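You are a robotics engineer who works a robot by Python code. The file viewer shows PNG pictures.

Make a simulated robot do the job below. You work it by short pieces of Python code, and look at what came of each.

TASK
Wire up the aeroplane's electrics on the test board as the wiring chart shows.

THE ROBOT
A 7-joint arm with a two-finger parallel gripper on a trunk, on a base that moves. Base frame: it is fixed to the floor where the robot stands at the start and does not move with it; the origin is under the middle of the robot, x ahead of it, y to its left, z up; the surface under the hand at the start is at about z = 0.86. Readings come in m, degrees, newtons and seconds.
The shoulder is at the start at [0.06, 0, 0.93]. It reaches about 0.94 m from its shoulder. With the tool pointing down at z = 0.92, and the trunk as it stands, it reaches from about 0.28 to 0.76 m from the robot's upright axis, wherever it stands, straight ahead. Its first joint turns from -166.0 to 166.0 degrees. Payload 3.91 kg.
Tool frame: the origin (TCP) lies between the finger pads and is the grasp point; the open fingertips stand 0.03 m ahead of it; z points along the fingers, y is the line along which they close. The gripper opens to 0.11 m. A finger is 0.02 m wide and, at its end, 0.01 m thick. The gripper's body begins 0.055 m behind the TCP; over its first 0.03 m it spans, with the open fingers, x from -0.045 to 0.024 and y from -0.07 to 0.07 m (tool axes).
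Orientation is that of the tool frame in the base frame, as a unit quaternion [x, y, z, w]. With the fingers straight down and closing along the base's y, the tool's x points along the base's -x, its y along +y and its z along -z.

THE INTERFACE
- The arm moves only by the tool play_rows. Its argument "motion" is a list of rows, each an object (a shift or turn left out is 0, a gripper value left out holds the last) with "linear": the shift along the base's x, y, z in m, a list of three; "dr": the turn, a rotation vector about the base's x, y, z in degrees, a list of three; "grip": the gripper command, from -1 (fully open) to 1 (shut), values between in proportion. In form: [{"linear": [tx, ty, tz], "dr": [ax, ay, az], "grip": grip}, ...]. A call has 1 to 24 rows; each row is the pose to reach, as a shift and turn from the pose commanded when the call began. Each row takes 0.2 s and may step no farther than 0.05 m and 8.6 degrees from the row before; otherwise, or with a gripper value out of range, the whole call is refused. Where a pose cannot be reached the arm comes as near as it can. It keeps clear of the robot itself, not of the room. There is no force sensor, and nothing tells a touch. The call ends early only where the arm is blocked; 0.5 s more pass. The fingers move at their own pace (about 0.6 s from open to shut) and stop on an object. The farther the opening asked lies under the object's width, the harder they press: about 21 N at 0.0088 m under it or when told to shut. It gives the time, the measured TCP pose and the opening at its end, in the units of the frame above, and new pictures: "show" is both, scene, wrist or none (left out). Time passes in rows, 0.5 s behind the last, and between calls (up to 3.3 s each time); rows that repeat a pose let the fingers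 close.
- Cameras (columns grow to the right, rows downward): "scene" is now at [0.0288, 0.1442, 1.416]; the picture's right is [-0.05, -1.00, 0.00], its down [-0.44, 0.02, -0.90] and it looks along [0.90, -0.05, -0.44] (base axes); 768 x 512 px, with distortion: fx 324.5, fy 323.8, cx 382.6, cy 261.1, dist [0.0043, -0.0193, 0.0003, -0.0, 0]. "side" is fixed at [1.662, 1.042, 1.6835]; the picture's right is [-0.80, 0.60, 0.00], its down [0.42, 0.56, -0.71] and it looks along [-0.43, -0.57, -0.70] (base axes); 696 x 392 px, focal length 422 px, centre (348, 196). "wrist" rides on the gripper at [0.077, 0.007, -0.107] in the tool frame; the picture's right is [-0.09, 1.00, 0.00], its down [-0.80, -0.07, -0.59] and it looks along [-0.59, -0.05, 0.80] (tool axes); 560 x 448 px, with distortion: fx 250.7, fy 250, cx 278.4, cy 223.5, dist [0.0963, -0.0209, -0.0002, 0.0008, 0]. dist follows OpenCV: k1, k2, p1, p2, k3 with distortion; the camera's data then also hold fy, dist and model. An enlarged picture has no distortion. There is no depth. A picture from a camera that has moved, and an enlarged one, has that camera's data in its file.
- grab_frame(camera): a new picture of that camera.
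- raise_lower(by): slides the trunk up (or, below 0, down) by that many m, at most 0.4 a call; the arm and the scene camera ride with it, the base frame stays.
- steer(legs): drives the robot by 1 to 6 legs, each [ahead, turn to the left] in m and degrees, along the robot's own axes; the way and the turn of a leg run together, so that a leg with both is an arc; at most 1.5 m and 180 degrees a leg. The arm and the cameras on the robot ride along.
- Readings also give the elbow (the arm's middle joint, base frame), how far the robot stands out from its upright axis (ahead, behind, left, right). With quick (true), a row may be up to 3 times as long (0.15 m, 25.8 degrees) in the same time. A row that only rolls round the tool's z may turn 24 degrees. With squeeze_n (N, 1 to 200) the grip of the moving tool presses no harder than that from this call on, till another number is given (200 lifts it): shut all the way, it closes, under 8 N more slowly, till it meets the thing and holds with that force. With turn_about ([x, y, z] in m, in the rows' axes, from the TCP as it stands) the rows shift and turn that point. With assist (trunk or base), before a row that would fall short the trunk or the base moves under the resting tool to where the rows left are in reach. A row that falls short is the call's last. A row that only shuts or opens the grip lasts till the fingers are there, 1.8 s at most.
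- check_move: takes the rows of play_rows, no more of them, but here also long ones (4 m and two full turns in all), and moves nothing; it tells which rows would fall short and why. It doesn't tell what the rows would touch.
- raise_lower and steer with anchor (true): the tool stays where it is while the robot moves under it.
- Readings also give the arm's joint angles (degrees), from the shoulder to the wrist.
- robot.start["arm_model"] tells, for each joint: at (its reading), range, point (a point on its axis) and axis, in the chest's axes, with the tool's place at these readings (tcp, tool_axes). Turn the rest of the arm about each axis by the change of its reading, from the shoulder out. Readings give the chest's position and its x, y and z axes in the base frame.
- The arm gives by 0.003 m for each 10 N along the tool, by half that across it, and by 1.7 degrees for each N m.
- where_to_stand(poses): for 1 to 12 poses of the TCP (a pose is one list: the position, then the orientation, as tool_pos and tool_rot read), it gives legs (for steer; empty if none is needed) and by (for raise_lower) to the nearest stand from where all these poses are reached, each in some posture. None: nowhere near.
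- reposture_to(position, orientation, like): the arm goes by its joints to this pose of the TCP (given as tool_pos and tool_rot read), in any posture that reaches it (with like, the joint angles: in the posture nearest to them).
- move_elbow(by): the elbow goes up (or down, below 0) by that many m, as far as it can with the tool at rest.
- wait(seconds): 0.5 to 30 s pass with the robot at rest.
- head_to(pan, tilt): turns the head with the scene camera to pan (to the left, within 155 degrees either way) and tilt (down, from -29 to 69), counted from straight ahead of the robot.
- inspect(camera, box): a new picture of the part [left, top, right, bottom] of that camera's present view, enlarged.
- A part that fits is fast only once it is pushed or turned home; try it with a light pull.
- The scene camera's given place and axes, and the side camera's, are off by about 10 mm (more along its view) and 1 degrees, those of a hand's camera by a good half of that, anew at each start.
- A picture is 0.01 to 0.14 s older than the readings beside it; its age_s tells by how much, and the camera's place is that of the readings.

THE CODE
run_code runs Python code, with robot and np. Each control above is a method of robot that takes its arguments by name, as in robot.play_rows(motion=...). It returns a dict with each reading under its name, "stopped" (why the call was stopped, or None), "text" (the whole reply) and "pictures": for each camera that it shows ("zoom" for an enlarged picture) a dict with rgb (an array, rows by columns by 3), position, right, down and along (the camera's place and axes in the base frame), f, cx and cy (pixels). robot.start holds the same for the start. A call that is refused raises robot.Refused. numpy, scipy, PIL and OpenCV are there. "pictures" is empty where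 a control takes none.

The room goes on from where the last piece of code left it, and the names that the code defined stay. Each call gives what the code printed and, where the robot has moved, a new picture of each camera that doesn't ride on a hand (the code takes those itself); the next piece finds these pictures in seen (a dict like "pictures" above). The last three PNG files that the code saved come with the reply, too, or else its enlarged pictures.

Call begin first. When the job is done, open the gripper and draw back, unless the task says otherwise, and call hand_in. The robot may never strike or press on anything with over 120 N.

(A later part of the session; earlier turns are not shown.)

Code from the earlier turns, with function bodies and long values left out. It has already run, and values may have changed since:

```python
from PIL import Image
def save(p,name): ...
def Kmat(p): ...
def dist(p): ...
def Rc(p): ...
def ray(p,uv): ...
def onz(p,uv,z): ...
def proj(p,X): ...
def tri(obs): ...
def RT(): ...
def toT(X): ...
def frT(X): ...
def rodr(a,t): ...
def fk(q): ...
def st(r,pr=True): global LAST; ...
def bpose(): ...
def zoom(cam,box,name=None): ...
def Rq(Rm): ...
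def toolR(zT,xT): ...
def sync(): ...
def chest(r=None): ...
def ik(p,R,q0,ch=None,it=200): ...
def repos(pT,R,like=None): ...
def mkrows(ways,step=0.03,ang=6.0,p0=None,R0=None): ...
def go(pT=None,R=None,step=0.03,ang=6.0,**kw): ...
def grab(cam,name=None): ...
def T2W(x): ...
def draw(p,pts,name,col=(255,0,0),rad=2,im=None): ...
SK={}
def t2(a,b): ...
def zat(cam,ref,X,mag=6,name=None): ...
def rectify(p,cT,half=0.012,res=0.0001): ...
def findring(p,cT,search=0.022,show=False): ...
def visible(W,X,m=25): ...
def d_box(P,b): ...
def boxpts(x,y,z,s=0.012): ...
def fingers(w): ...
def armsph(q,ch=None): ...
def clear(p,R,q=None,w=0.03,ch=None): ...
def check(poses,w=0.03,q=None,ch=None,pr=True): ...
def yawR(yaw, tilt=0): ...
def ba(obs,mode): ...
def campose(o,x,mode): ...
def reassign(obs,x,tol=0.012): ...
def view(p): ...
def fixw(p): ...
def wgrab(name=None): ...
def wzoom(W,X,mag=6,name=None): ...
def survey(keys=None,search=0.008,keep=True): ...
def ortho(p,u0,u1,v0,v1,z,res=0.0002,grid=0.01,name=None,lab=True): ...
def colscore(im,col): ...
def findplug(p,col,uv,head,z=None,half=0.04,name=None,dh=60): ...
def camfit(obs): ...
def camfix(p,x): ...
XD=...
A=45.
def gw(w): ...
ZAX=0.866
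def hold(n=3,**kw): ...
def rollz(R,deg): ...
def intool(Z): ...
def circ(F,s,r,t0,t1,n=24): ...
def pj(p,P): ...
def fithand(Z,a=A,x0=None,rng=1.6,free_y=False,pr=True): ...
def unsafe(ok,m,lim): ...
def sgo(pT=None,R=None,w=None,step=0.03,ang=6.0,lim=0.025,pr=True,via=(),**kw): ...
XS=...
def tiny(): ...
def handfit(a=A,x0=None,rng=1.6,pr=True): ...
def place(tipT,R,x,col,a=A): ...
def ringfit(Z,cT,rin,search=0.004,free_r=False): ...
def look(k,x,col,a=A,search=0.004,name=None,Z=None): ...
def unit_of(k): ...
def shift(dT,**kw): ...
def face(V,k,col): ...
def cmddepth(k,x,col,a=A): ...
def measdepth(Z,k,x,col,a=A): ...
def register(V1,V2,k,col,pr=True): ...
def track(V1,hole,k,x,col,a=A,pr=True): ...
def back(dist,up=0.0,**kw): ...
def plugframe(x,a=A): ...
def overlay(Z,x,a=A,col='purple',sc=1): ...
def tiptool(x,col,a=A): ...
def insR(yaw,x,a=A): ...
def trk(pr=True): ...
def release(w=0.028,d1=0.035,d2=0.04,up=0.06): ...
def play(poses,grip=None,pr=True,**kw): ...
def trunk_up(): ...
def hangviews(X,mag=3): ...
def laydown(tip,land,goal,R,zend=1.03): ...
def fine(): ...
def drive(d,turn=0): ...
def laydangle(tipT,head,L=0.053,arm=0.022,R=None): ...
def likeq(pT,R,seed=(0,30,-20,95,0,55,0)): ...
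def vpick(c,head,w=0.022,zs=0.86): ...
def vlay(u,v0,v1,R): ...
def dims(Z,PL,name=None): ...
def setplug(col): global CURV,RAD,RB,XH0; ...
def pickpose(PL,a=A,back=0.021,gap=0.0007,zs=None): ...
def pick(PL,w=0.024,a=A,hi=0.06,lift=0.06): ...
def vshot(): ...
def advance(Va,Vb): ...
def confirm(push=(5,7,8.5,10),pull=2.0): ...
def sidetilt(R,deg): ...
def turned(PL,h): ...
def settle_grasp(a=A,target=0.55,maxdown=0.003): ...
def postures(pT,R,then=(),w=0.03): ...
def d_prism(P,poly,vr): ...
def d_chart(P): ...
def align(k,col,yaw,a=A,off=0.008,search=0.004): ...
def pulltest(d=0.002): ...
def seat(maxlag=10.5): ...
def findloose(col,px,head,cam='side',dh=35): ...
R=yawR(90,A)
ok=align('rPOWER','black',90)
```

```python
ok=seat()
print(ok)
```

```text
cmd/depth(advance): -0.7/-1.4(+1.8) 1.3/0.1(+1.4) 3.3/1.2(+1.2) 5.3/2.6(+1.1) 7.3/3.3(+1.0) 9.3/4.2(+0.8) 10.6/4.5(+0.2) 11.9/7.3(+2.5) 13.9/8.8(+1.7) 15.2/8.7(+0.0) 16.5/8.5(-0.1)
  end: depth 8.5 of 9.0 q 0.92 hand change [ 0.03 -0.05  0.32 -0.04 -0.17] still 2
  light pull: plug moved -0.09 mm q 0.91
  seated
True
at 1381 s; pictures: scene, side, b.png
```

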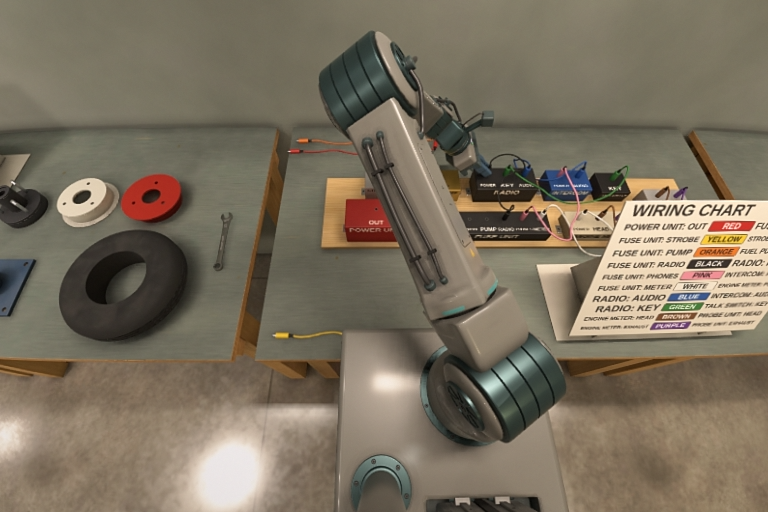

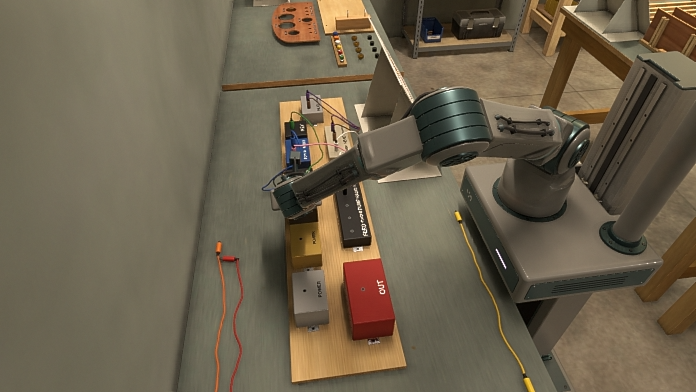

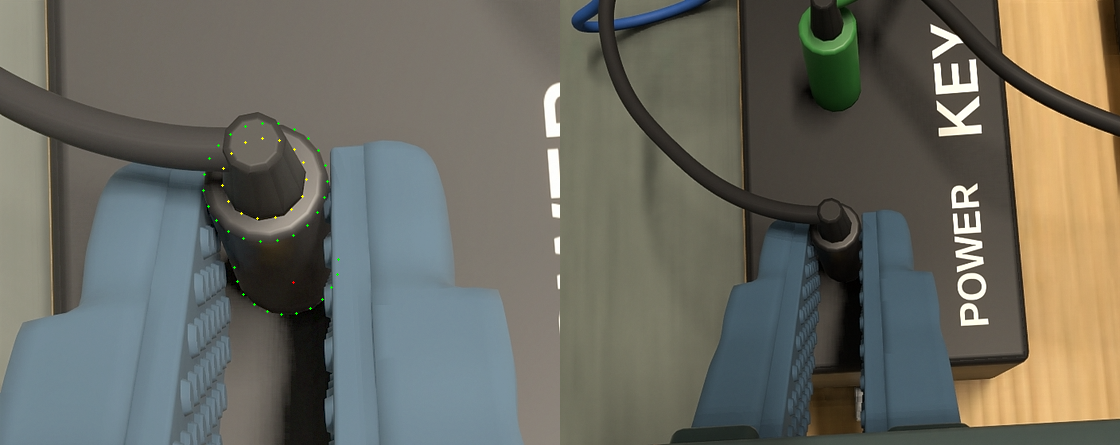

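```python
release(w=0.024,d1=0.045,d2=0.04,up=0.05)
W=wgrab('c.png')
Za=wzoom(W,frT(SK['rPOWER']+[0,0,0.01]),5,'a.png')
sgo([0.45,0.90,1.16],yawR(90,30))
Z3=zat('side',camfix(grab('side'),XD),frT([0.42,0.70,0.94]),5,'b.png')
```

```text
t 1385.0 stop None T [0.4766 0.7752 1.0716] w 0.0238 q [-39.8, 47.1, -43.9, 95.4, -18.4, 53.1, -73.0] base [-0.1203  0.8257] -0.4 chest z 1.1594 elb [0.1856 0.9952 1.3968]
   clear {}
t 1386.6 stop None T [0.4511 0.9006 1.1617] w 0.0238 q [-46.0, 33.7, -39.0, 90.3, -9.7, 68.8, -75.0] base [-0.1203  0.8257] -0.4 chest z 1.1608 elb [0.1214 0.9774 1.4637]
   clear {}
at 1387 s; pictures: scene, side, c.png, a.png, b.png
```

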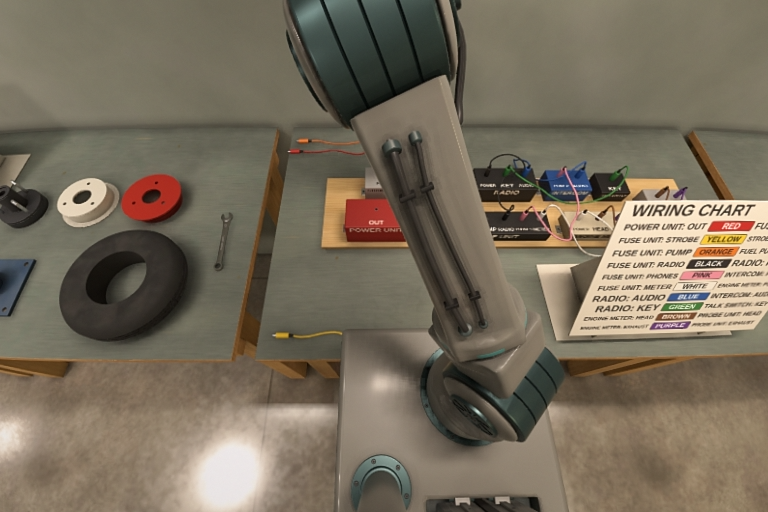

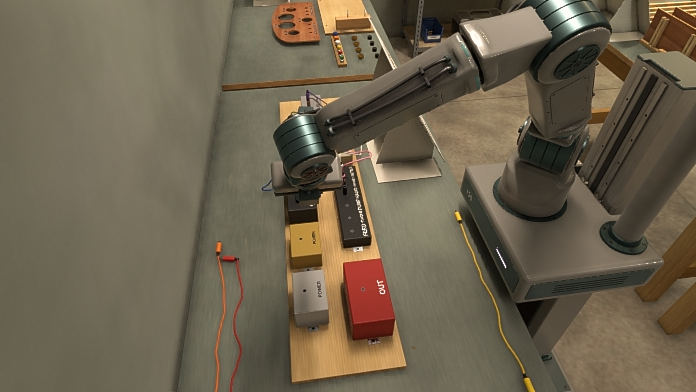

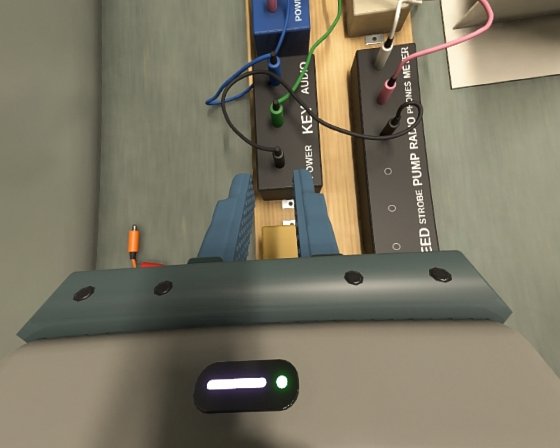

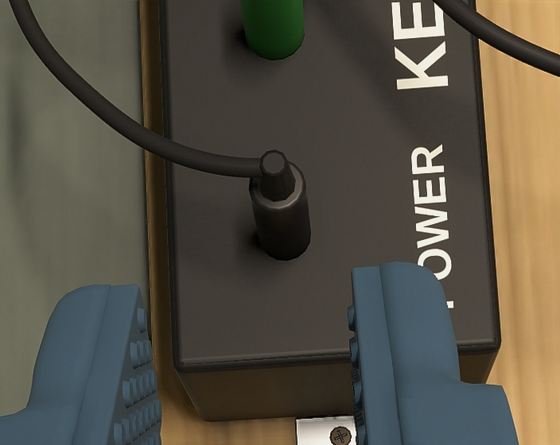

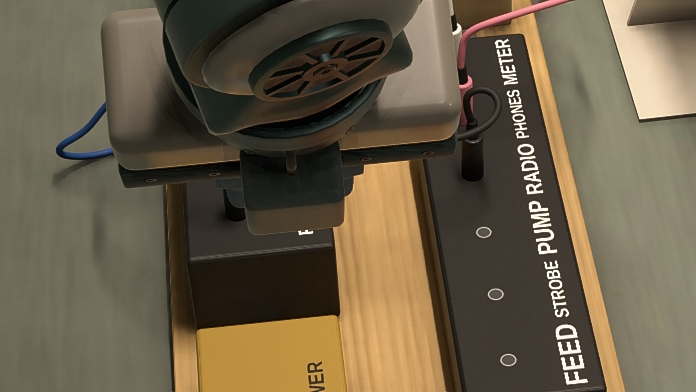

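```python
import linecache
sgo([0.52,1.02,1.16],yawR(90,0),pr=False)
drive(0.11)
S=camfix(grab('scene'),XS);Zs=zat('scene',S,frT([0.66,1.2,0.866]),6,'b.png')
setplug('orange')
sgo([0.635,1.20,1.04],yawR(85,0),grip=gw(0.07))
W=wgrab('c.png');Z=wzoom(W,frT([0.669,1.205,ZAX]),2.5)
PL=findplug(Z,'orange',(0.669,1.205),90,dh=25,half=0.055,name='a.png')
for h in (PL['h'],PL['h']-8):
    pT,R=pickpose(turned(PL,h),gap=0.0012);check(mkrows([(frT(pT+[0,0,0.06]),R),(frT(pT),R)]),w=0.024)
```

```text
t 1391.0 stop None T [0.5194 1.0202 1.1602] w 0.0238 q [-42.8, 24.6, -26.9, 95.5, 12.2, 62.8, -77.5] base [-0.0128  0.8266] 0.2 chest z 1.161 elb [0.2013 0.9412 1.4934]
t 1393.7 stop None T [0.6349 1.2008 1.041 ] w 0.0703 q [-40.8, 61.8, -21.7, 47.2, 19.8, 73.8, -60.6] base [-0.0128  0.8266] 0.2 chest z 1.1606 elb [0.3242 1.0429 1.308 ]
   clear {'h_wall': 0.059, 'a_wall': 0.075}
  plug orange 0.6703 1.2043 head 91.8 fit 0.88
  check ik True jm 45 q [ -14.   73.   10.   59.   49.   47. -110.] {'h_chart': 0.629, 'h_wall': 0.022, 'h_tab': 0.033, 'f_tab': 0.001, 'h_box': 0.108, 'f_box': 0.144, 'a_chart': 0.19, 'a_wall': 0.035, 'a_box': 0.143}
  check ik True jm 48 q [ -13.   70.   12.   66.   53.   38. -110.] {'h_chart': 0.617, 'h_wall': 0.03, 'h_tab': 0.033, 'f_tab': 0.001, 'h_box': 0.101, 'f_box': 0.138, 'a_chart': 0.19, 'a_wall': 0.057, 'a_box': 0.131}
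at 1394 s; pictures: scene, side, b.png, c.png, a.png
```

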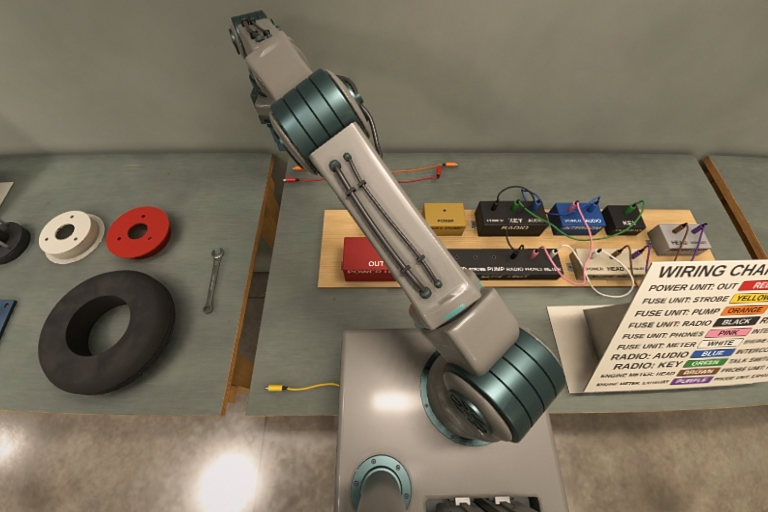

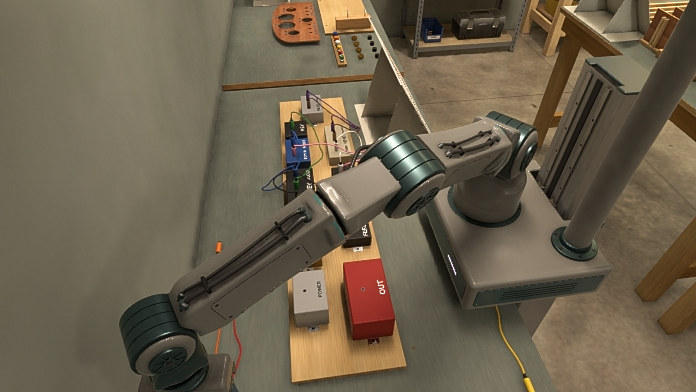

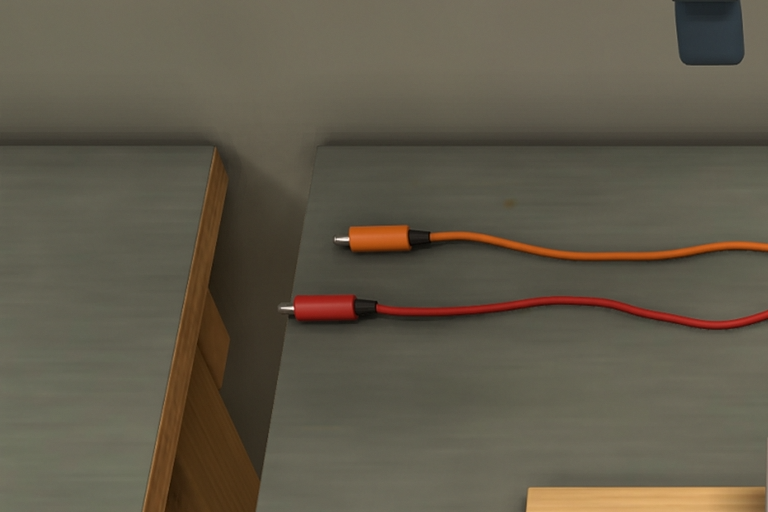

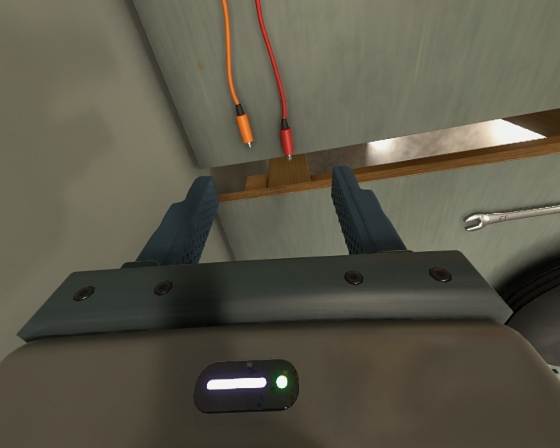

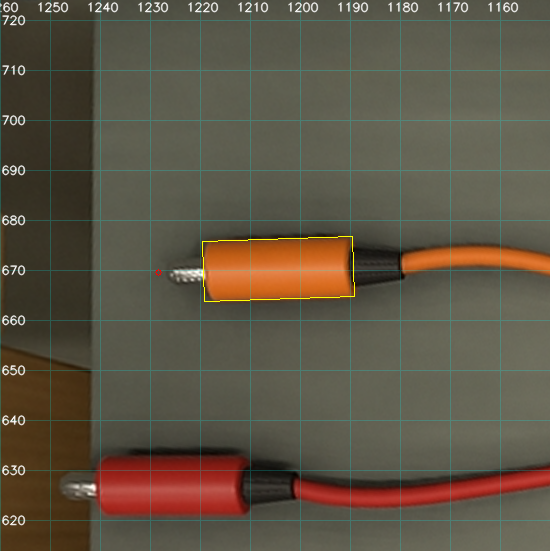

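```python
sgo([0.63,1.18,1.02],yawR(82,-45),grip=gw(0.026),pr=False)
TURN=True
try: XH=pick(turned(PL,82),w=0.026)
finally: TURN=False
print(XH)
```

```text
t 1399.7 stop None T [0.6694 1.185  0.8915] w 0.0256 q [-14.2, 69.3, 10.2, 67.7, 57.4, 37.5, -111.4] base [-0.0128  0.8266] 0.2 chest z 1.1622 elb [0.4077 0.9238 1.2654]
   clear {'h_wall': 0.031, 'h_tab': 0.034, 'f_tab': 0.002, 'a_wall': 0.061}
  hand fit [ 0.02 -0.56  0.54 -0.3  -1.14] edges [0.62 0.78 0.75]
  width 0.0105
  hand fit [ 0.2  -0.6   1.16 -0.47 -1.29] edges [0.64 0.77 0.77]
[ 0.1959 -0.6037  1.1568 -0.4731 -1.2938]
at 1403 s; pictures: scene, side, a.png
```

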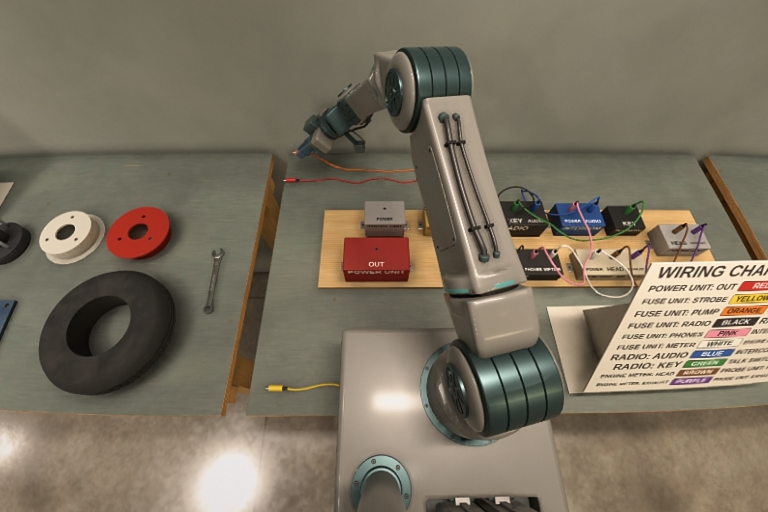

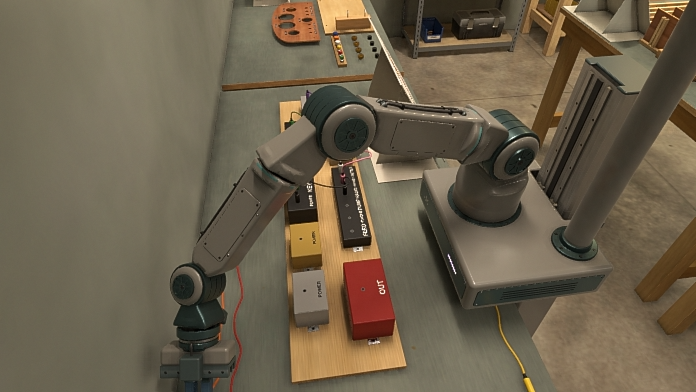

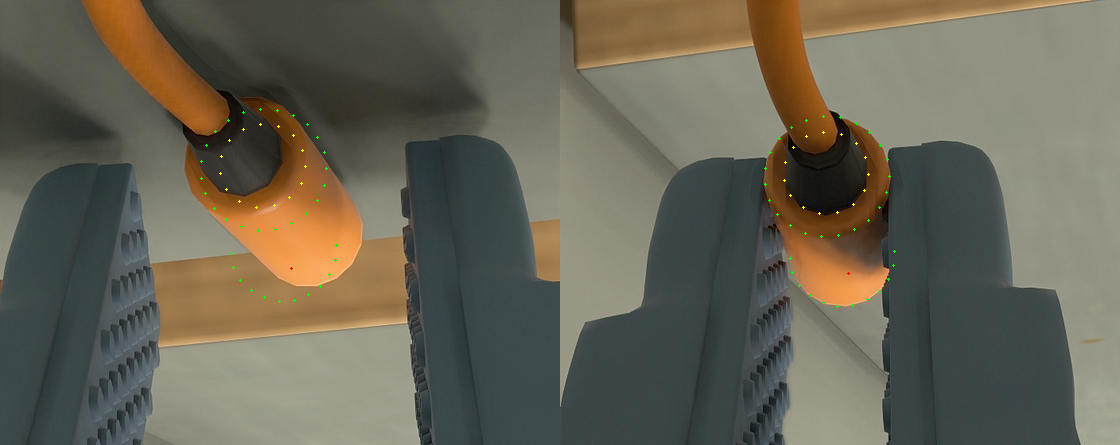

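```python
sgo([0.66,1.11,1.03],yawR(85,-30),step=0.015,pr=False)
sgo([0.655,1.01,1.14],yawR(88,5),step=0.015,pr=False)
sgo([0.655,0.88,1.21],yawR(90,A),step=0.015)
sgo([0.655,0.80,1.27],None,step=0.008,pr=False)
sgo([0.645,0.79,1.33],None,step=0.006)
robot.wait(seconds=3)
Z1,Z2=hangviews([0.64,0.78,0.95],3)
```

```text
t 1417.7 stop None T [0.6541 0.8793 1.2106] w 0.0105 q [-37.3, 48.0, -39.1, 62.2, -16.5, 83.5, -80.0] base [-0.0128  0.8266] 0.2 chest z 1.1599 elb [0.3082 0.9913 1.3936]
   clear {'h_wall': 0.041, 'a_wall': 0.056}
t 1428.7 stop None T [0.6446 0.7899 1.329 ] w 0.0105 q [-30.1, 40.4, -41.7, 55.8, -19.5, 88.6, -93.4] base [-0.0128  0.8266] 0.2 chest z 1.1595 elb [0.2932 0.9374 1.4353]
   clear {'h_wall': 0.051, 'a_wall': 0.066}
at 1432 s; pictures: scene, side, b.png, c.png
```

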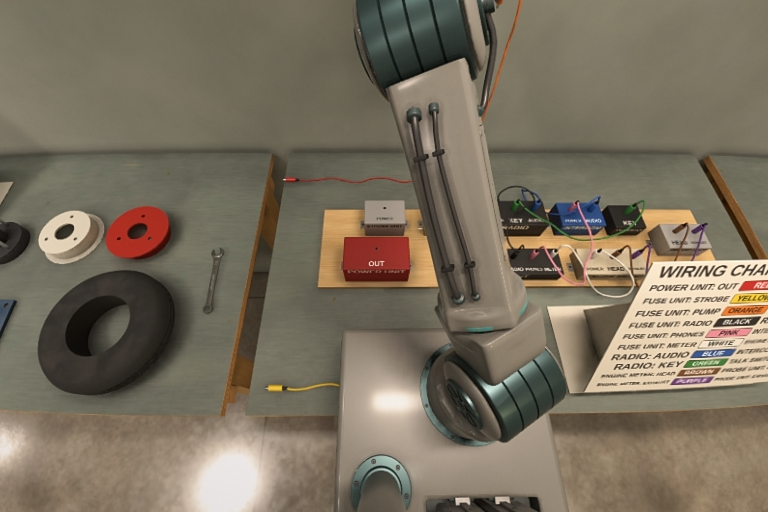

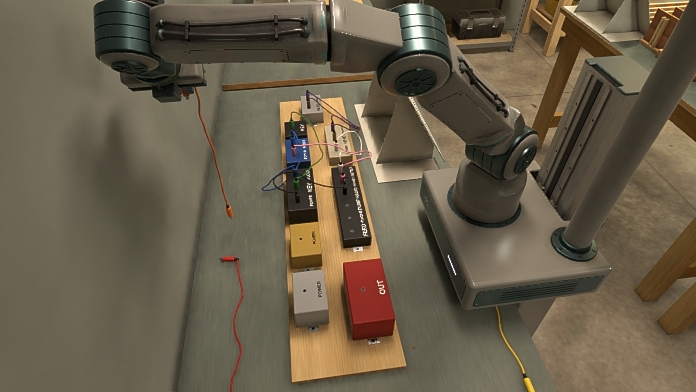

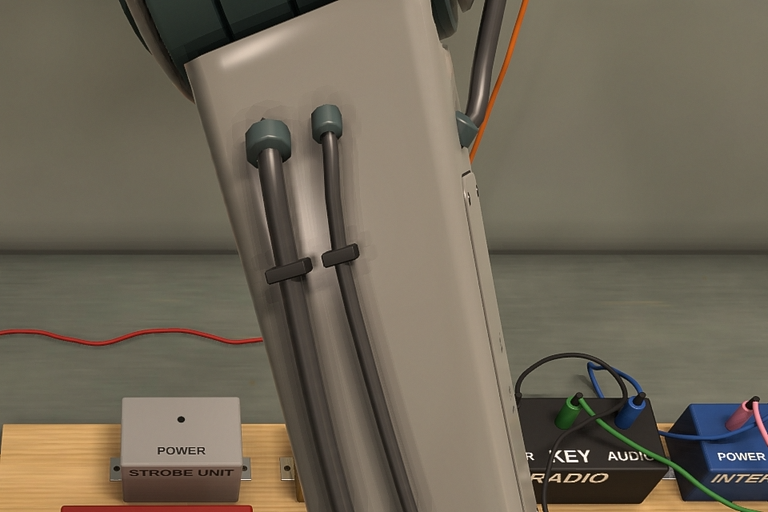

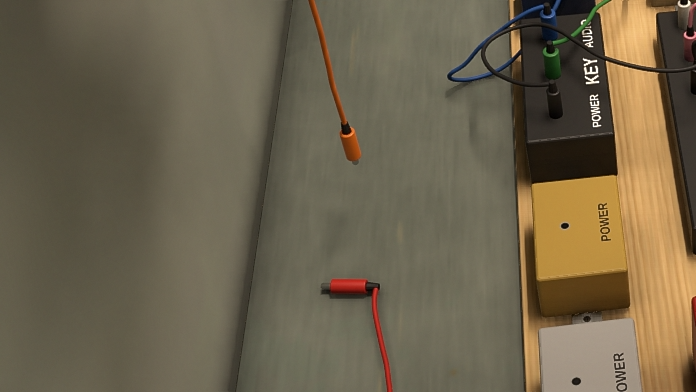

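```python
sgo([0.60,0.82,1.385],None,step=0.01,pr=False)
sgo([0.42,0.90,1.40],None,step=0.012,pr=False)
drive(-0.11)
sgo([0.28,0.93,1.40],None,step=0.012,pr=False)
drive(-0.10)
sgo([0.19,0.99,1.35],None,step=0.008);robot.wait(seconds=12)
Z,XH=handfit(x0=XH);Image.fromarray(overlay(Z,XH,A,'orange')).save('a.png')
Z1,Z2=hangviews([0.17,0.97,0.95],3)
```

```text
t 1443.3 stop None T [0.4221 0.8999 1.3994] w 0.0108 q [-51.5, 26.6, -43.8, 66.7, -26.9, 100.6, -83.8] base [-0.1161  0.8291] 0.0 chest z 1.1609 elb [0.0831 0.9642 1.4905]
t 1449.3 stop None T [0.2803 0.9282 1.4012] w 0.0108 q [-59.0, 21.9, -43.1, 72.8, -29.1, 103.3, -77.4] base [-0.2149  0.8237] 0.2 chest z 1.1608 elb [-0.0484  0.9559  1.5033]
t 1453.6 stop None T [0.1903 0.9915 1.3475] w 0.0108 q [-72.9, 14.4, -38.2, 89.5, -28.7, 104.7, -57.6] base [-0.2146  0.8238] 0.2 chest z 1.1608 elb [-0.0992  0.935   1.5193]
   clear {}
  hand fit [ 0.36 -0.64  1.7  -0.89 -0.64] edges [0.64 0.8  0.91]
at 1466 s; pictures: scene, side, a.png, b.png, c.png
```

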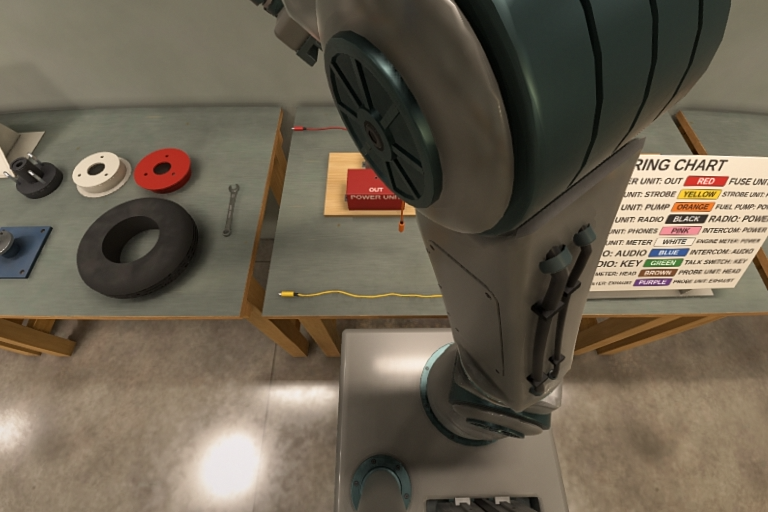

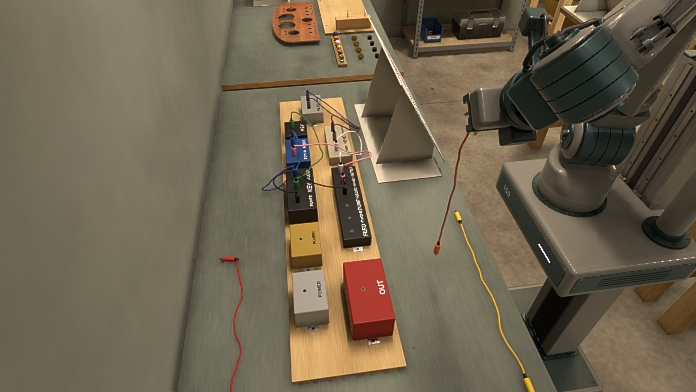

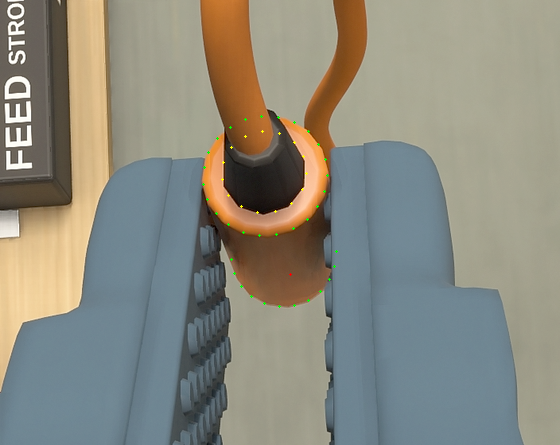

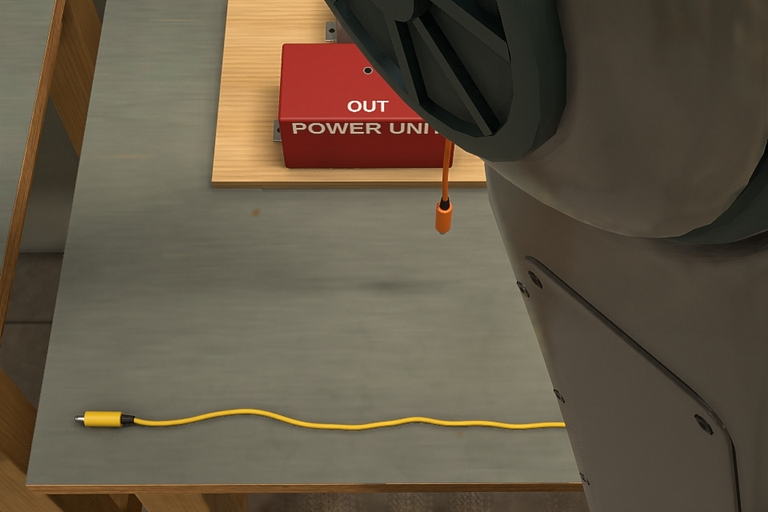

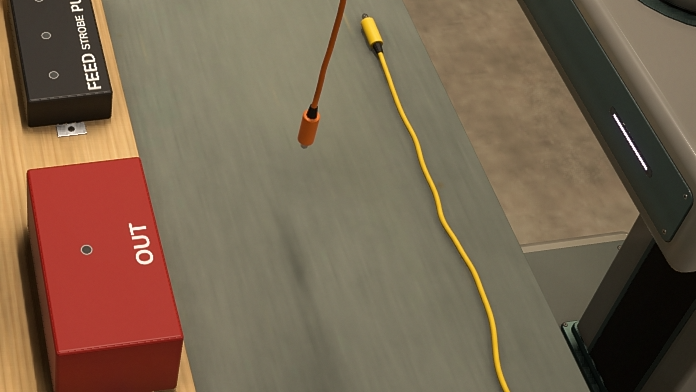

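```python
X=tri([(Z1,(443,236)),(Z2,(305,149))]);tip=toT(X[0]);print(tip,X[1])
RI=insR(90,XH)
laydown(tip,[0.16,1.015,0.86],[0.35,0.74],RI,zend=1.005)
W=wgrab('c.png')
ok=align('fPUMP','orange',90);print(ok)
```

```text
[0.1876 0.9247 0.9493] [0.0003, 0.0003]
  hang offset [-0.0024 -0.0653 -0.4007]
t 1487.8 stop None T [0.3497 0.7423 1.0033] w 0.0108 q [-34.9, 49.4, -38.4, 103.8, -25.4, 42.2, -63.6] base [-0.2146  0.8238] 0.2 chest z 1.1614 elb [0.1073 0.9828 1.3849]
   clear {'f_box': 0.069}
  hand fit [ 0.07 -0.54  0.72 -0.75 -0.28] edges [0.63 0.76 0.89]
t 1491.9 stop None T [0.3492 0.721  0.957 ] w 0.0108 q [-32.1, 55.0, -37.5, 103.5, -25.6, 36.7, -61.4] base [-0.2146  0.8238] 0.2 chest z 1.1614 elb [0.1327 0.98   1.3548]
   clear {'f_tab': 0.071, 'h_box': 0.06, 'f_box': 0.023}
  hand fit [ 0.16 -0.55  1.1  -0.94 -0.23] edges [0.64 0.84 0.9 ]
  hole-SK [-0.69 -1.03  0.  ] hole-tip [ 1.53  5.86 -7.63] score 0.82 r 3.21
  cmd depth -3.99 meas -3.5 tracked hole-tip [ 0.16 -0.19 -3.6 ] q 0.84
True
at 1494 s; pictures: scene, side, c.png, a.png
```

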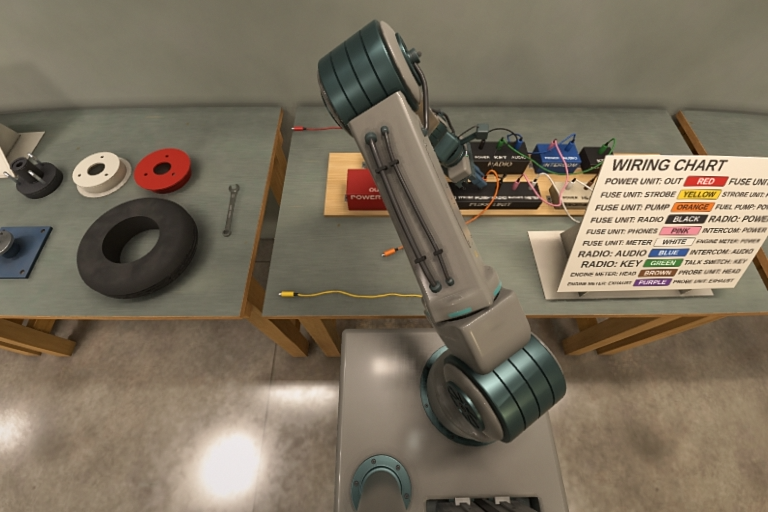

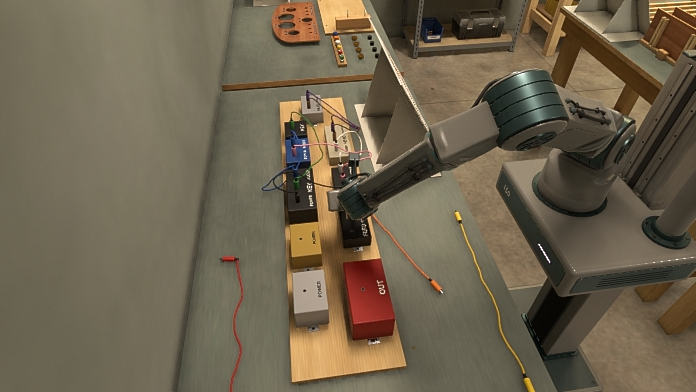

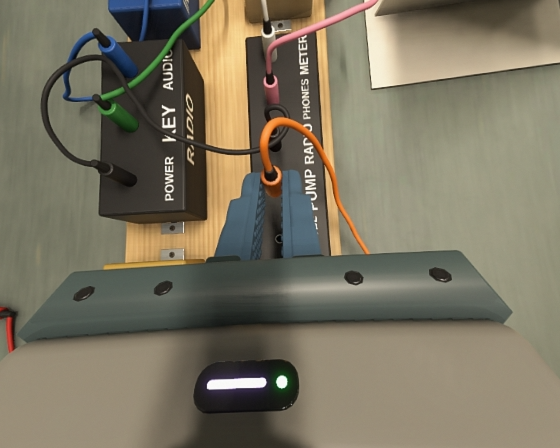

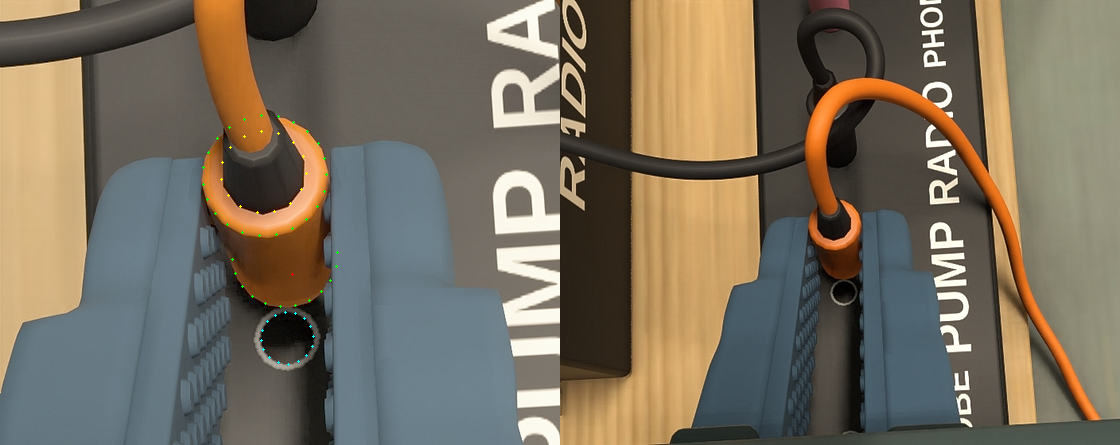

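```python
ok=seat()
if ok:
    release(w=0.024,d1=0.045,d2=0.04,up=0.05)
    sgo([0.25,0.90,1.08],yawR(100,20),pr=False)
    PL=findloose('orange',(436,286),115)
```

```text
cmd/depth(advance): -2.0/-0.9(+2.3) 0.0/0.7(+1.6) 2.0/1.6(+0.9) 4.0/3.1(+1.2) 6.0/4.1(+1.0) 8.0/4.7(+0.7) 10.0/7.6(+2.8) 12.0/8.9(+1.4) 14.0/8.9(+0.0) 15.3/8.8(+0.0) 16.6/8.8(+0.1)
  end: depth 8.8 of 9.0 q 0.9 hand change [ 0.02 -0.02 -0.1  -0.41  0.27] still 3
  light pull: plug moved -0.04 mm q 0.89
  seated
t 1506.4 stop None T [0.3491 0.7866 1.0502] w 0.0241 q [-39.1, 44.2, -37.8, 101.8, -25.4, 50.9, -63.7] base [-0.2146  0.8238] 0.2 chest z 1.1611 elb [0.0794 0.9874 1.4134]
   clear {}
  plug orange 0.1811 0.9498 head 114.1 fit 0.9
  check ik True jm 8 q [  12.   51.    9.  121.   48.   44. -164.] {'h_chart': 0.21, 'h_wall': 0.474, 'h_tab': 0.033, 'f_tab': 0.001, 'h_box': 0.031, 'f_box': 0.065, 'a_chart': 0.141, 'a_wall': 0.461, 'a_box': 0.069}
at 1509 s; pictures: scene, side, b.png, c.png, a.png
```

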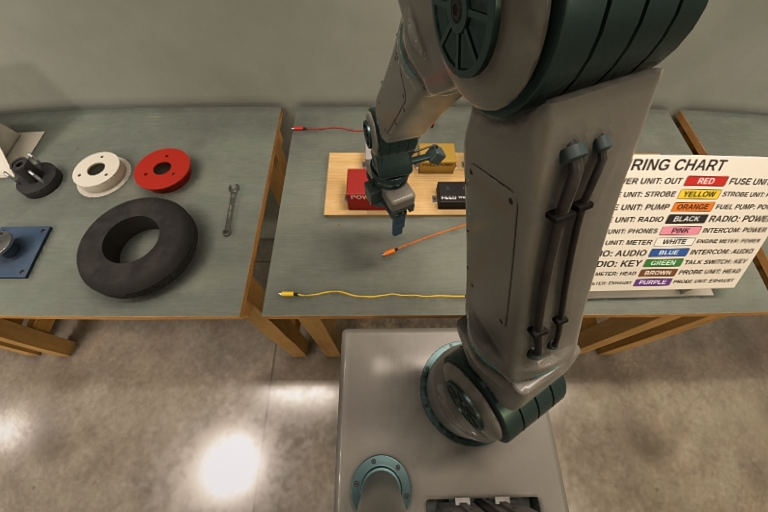

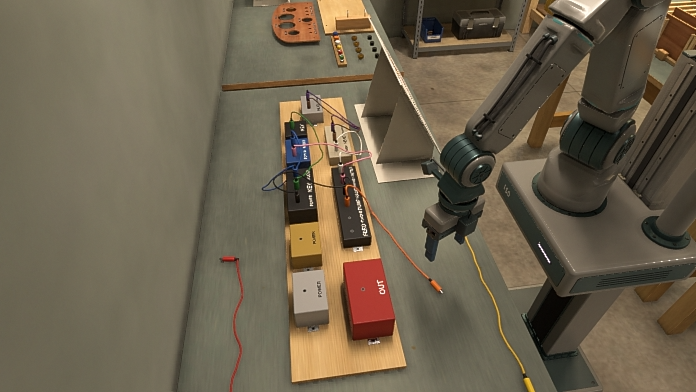

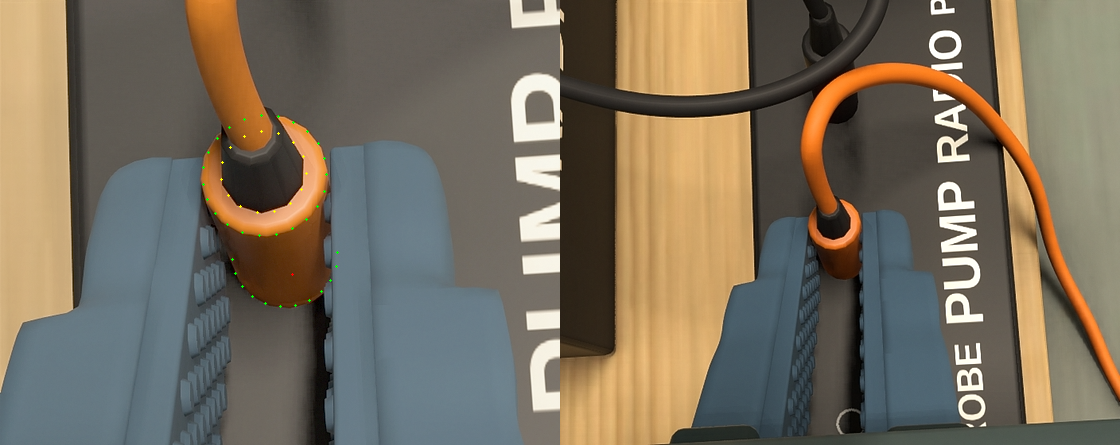

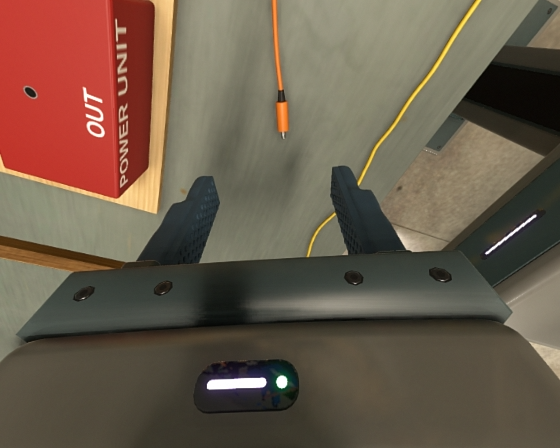

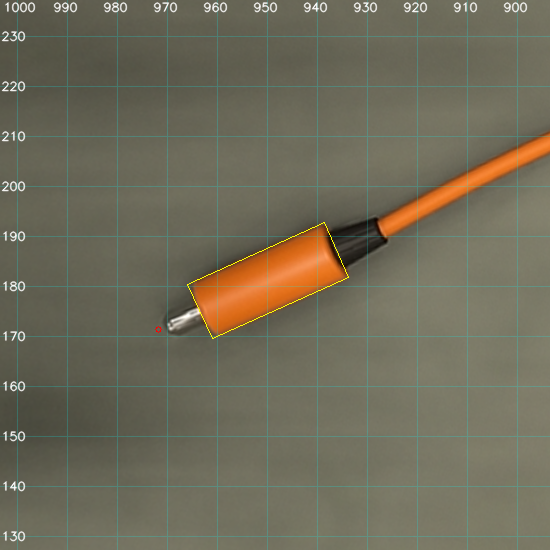

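```python
TURN=True
try: XH=pick(turned(PL,107),w=0.026)
finally: TURN=False
R=yawR(90,A)
sgo([0.21,0.88,1.03],yawR(100,0),step=0.02,pr=False)
sgo([0.22,0.80,1.16],R,step=0.02,pr=False)
sgo([0.23,0.72,1.235],R,step=0.012,pr=False)
drive(0.095)
sgo([0.37,0.55,1.235],R,step=0.008,via=[([0.28,0.63,1.262],R)])
robot.wait(seconds=1)
Z3=zat('side',camfix(grab('side'),XD),frT([0.40,0.70,0.98]),3,'b.png')
sgo([0.45,0.56,1.15],R,step=0.007,pr=False)
sgo([0.53,0.68,1.12],R,step=0.007)
robot.wait(seconds=1)
Z3=zat('side',camfix(grab('side'),XD),frT([0.40,0.70,0.97]),3,'c.png')
```

```text
t 1514.5 stop None T [0.1859 0.9317 0.8899] w 0.0259 q [20.7, 51.5, 17.8, 124.3, 48.5, 36.4, -161.3] base [-0.2146  0.8238] 0.2 chest z 1.1615 elb [0.1457 0.7234 1.3676]
   clear {'h_tab': 0.034, 'f_tab': 0.002, 'h_box': 0.042, 'f_box': 0.067, 'a_box': 0.079}
  hand fit [-1.04 -0.57 -0.47  3.22  0.67] edges [0.63 0.72 0.77]
  width 0.0109
  hand fit [-0.95 -0.54 -0.03  3.2   0.81] edges [0.68 0.73 0.78]
t 1527.5 stop None T [0.2288 0.7205 1.2331] w 0.0108 q [-33.9, -8.9, -23.7, 132.1, -50.0, 74.8, -57.0] base [-0.1275  0.822 ] 0.0 chest z 1.1604 elb [-0.0736  0.799   1.5415]
t 1534.3 stop None T [0.3707 0.5518 1.2348] w 0.0108 q [-13.8, 16.9, -36.6, 105.5, -42.2, 51.5, -85.7] base [-0.1275  0.822 ] 0.0 chest z 1.1604 elb [0.0791 0.839  1.5164]
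   clear {}
t 1544.0 stop None T [0.5303 0.6801 1.12  ] w 0.0108 q [-18.0, 44.4, -29.0, 81.6, -29.9, 58.7, -77.1] base [-0.1275  0.822 ] 0.0 chest z 1.1612 elb [0.217  0.8968 1.4104]
   clear {}
at 1545 s; pictures: scene, side, a.png, b.png, c.png
```

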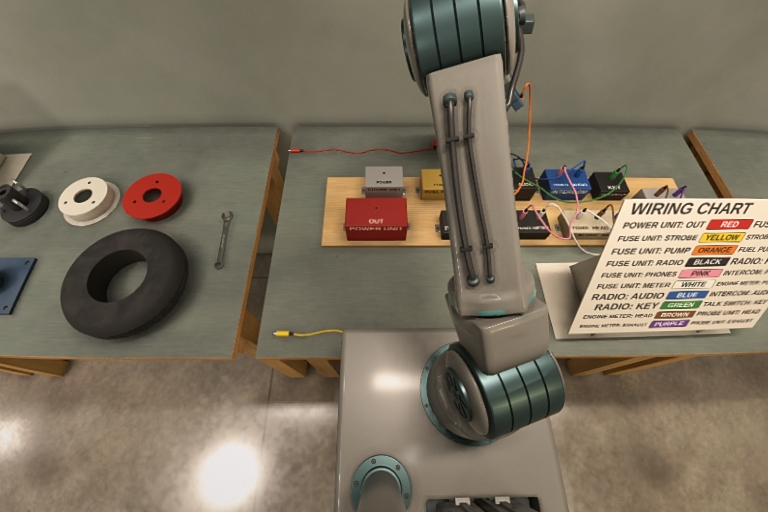

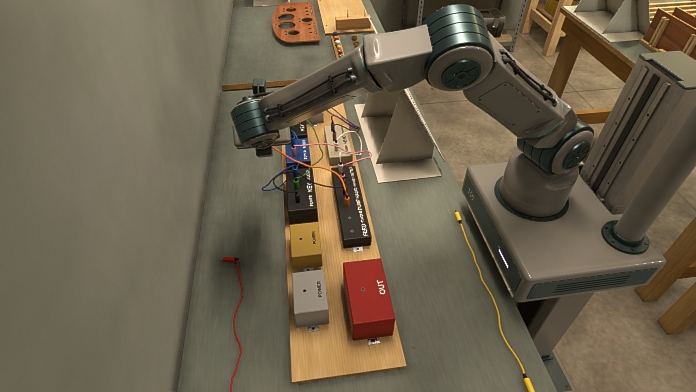

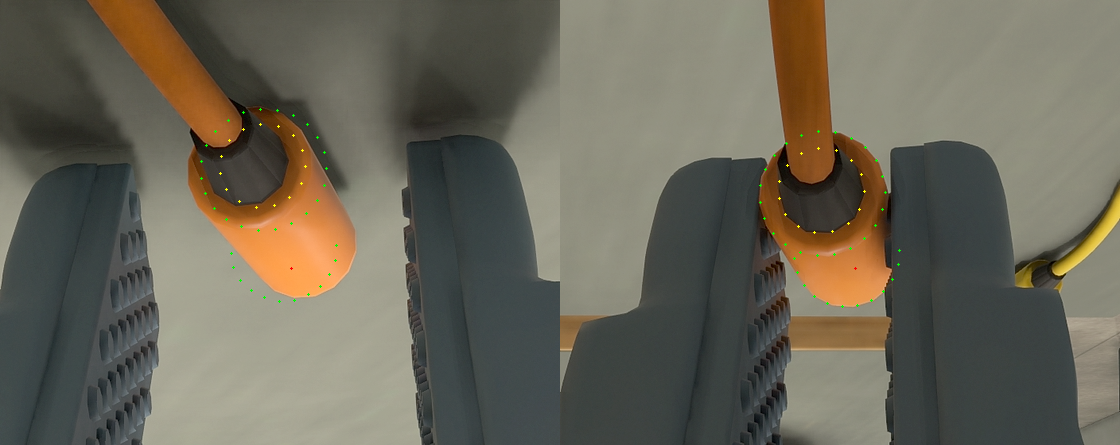

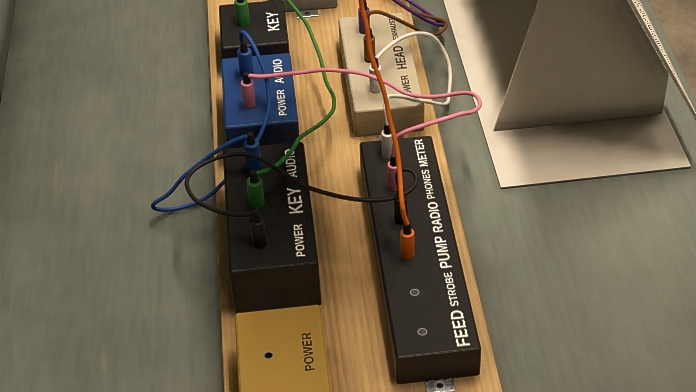

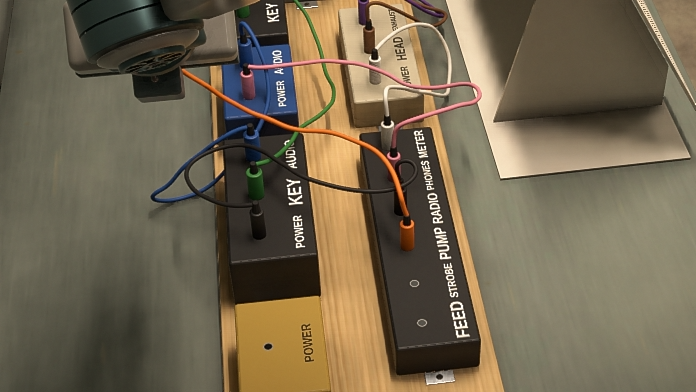

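```python
sgo([0.485,0.78,1.11],R,step=0.007)
robot.wait(seconds=1)
W=wgrab('a.png')
sgo([0.477,0.83,1.06],R,step=0.007)
robot.wait(seconds=1)
W=wgrab('c.png')
S=camfix(grab('scene'),XS);Zs=zat('scene',S,frT([0.42,0.70,0.95]),5,'b.png')
```

```text
t 1548.7 stop None T [0.4846 0.7806 1.1103] w 0.0108 q [-29.6, 40.2, -28.3, 91.2, -31.0, 61.8, -66.4] base [-0.1275  0.822 ] 0.0 chest z 1.1612 elb [0.1799 0.9419 1.4313]
   clear {}
t 1552.2 stop None T [0.4773 0.8309 1.0597] w 0.0108 q [-34.1, 45.0, -27.3, 91.9, -28.9, 60.7, -60.3] base [-0.1275  0.822 ] 0.0 chest z 1.1607 elb [0.1891 0.977  1.4045]
   clear {}
at 1553 s; pictures: scene, side, a.png, c.png, b.png
```

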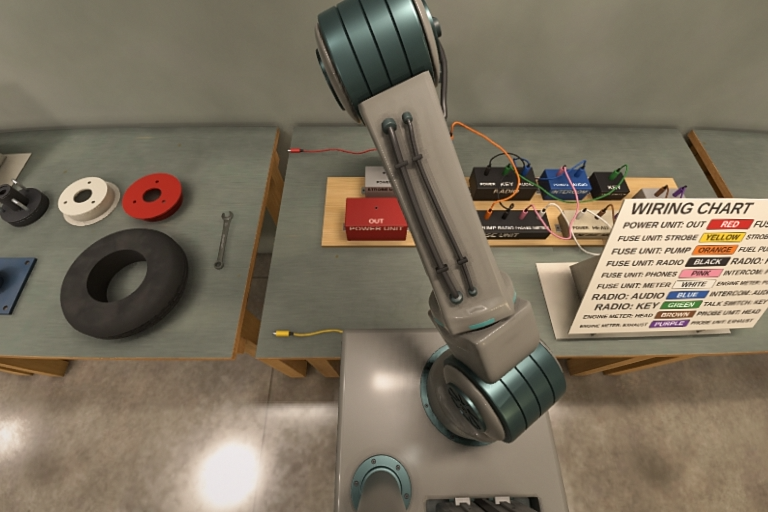

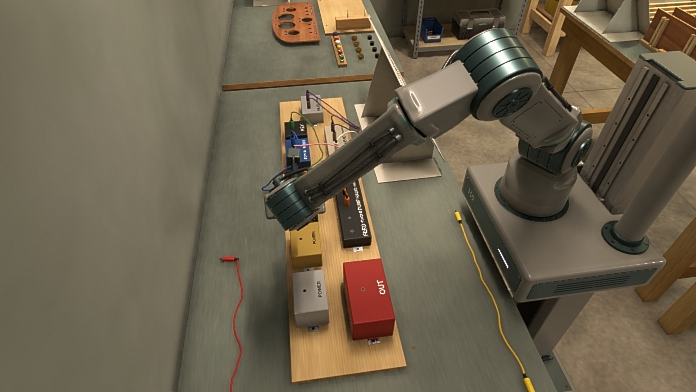

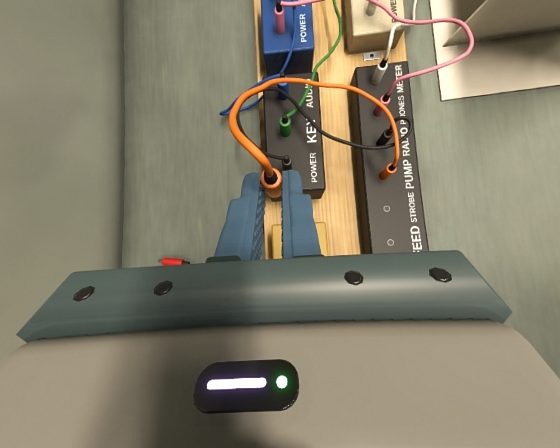

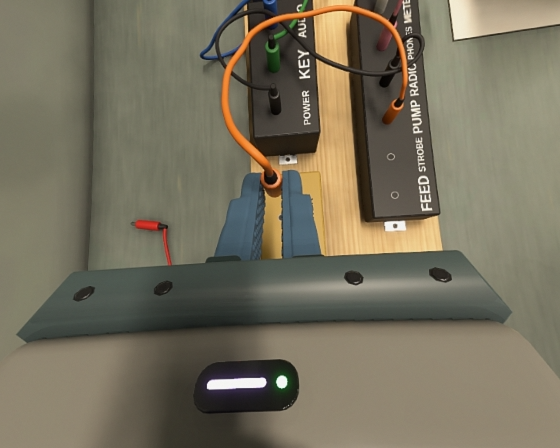

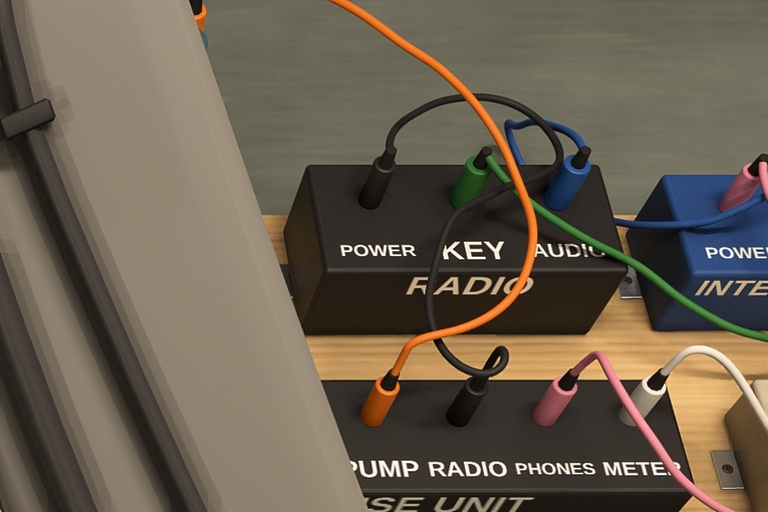

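```python
ok=align('pump','orange',90);print(ok)
W=wgrab('c.png')
```

```text
hand fit [-0.93 -0.58  0.09  2.68 -0.03] edges [0.61 0.81 0.88]
t 1556.1 stop None T [0.4765 0.8246 0.9751] w 0.0108 q [-31.0, 51.9, -24.6, 93.1, -27.3, 52.0, -56.8] base [-0.1275  0.822 ] 0.0 chest z 1.1607 elb [0.2184 0.976  1.3679]
   clear {'h_box': 0.064, 'f_box': 0.023}
  hand fit [-0.89 -0.62  0.23  2.65  0.01] edges [0.61 0.74 0.89]
  hole-SK [ 0.64 -0.63  0.  ] hole-tip [ 1.97  6.65 -8.98] score 0.75 r 3.18
  cmd depth -2.88 meas -2.75 tracked hole-tip [ 0.3   0.46 -2.84] q 0.88
True
at 1558 s; pictures: scene, side, a.png, c.png
```

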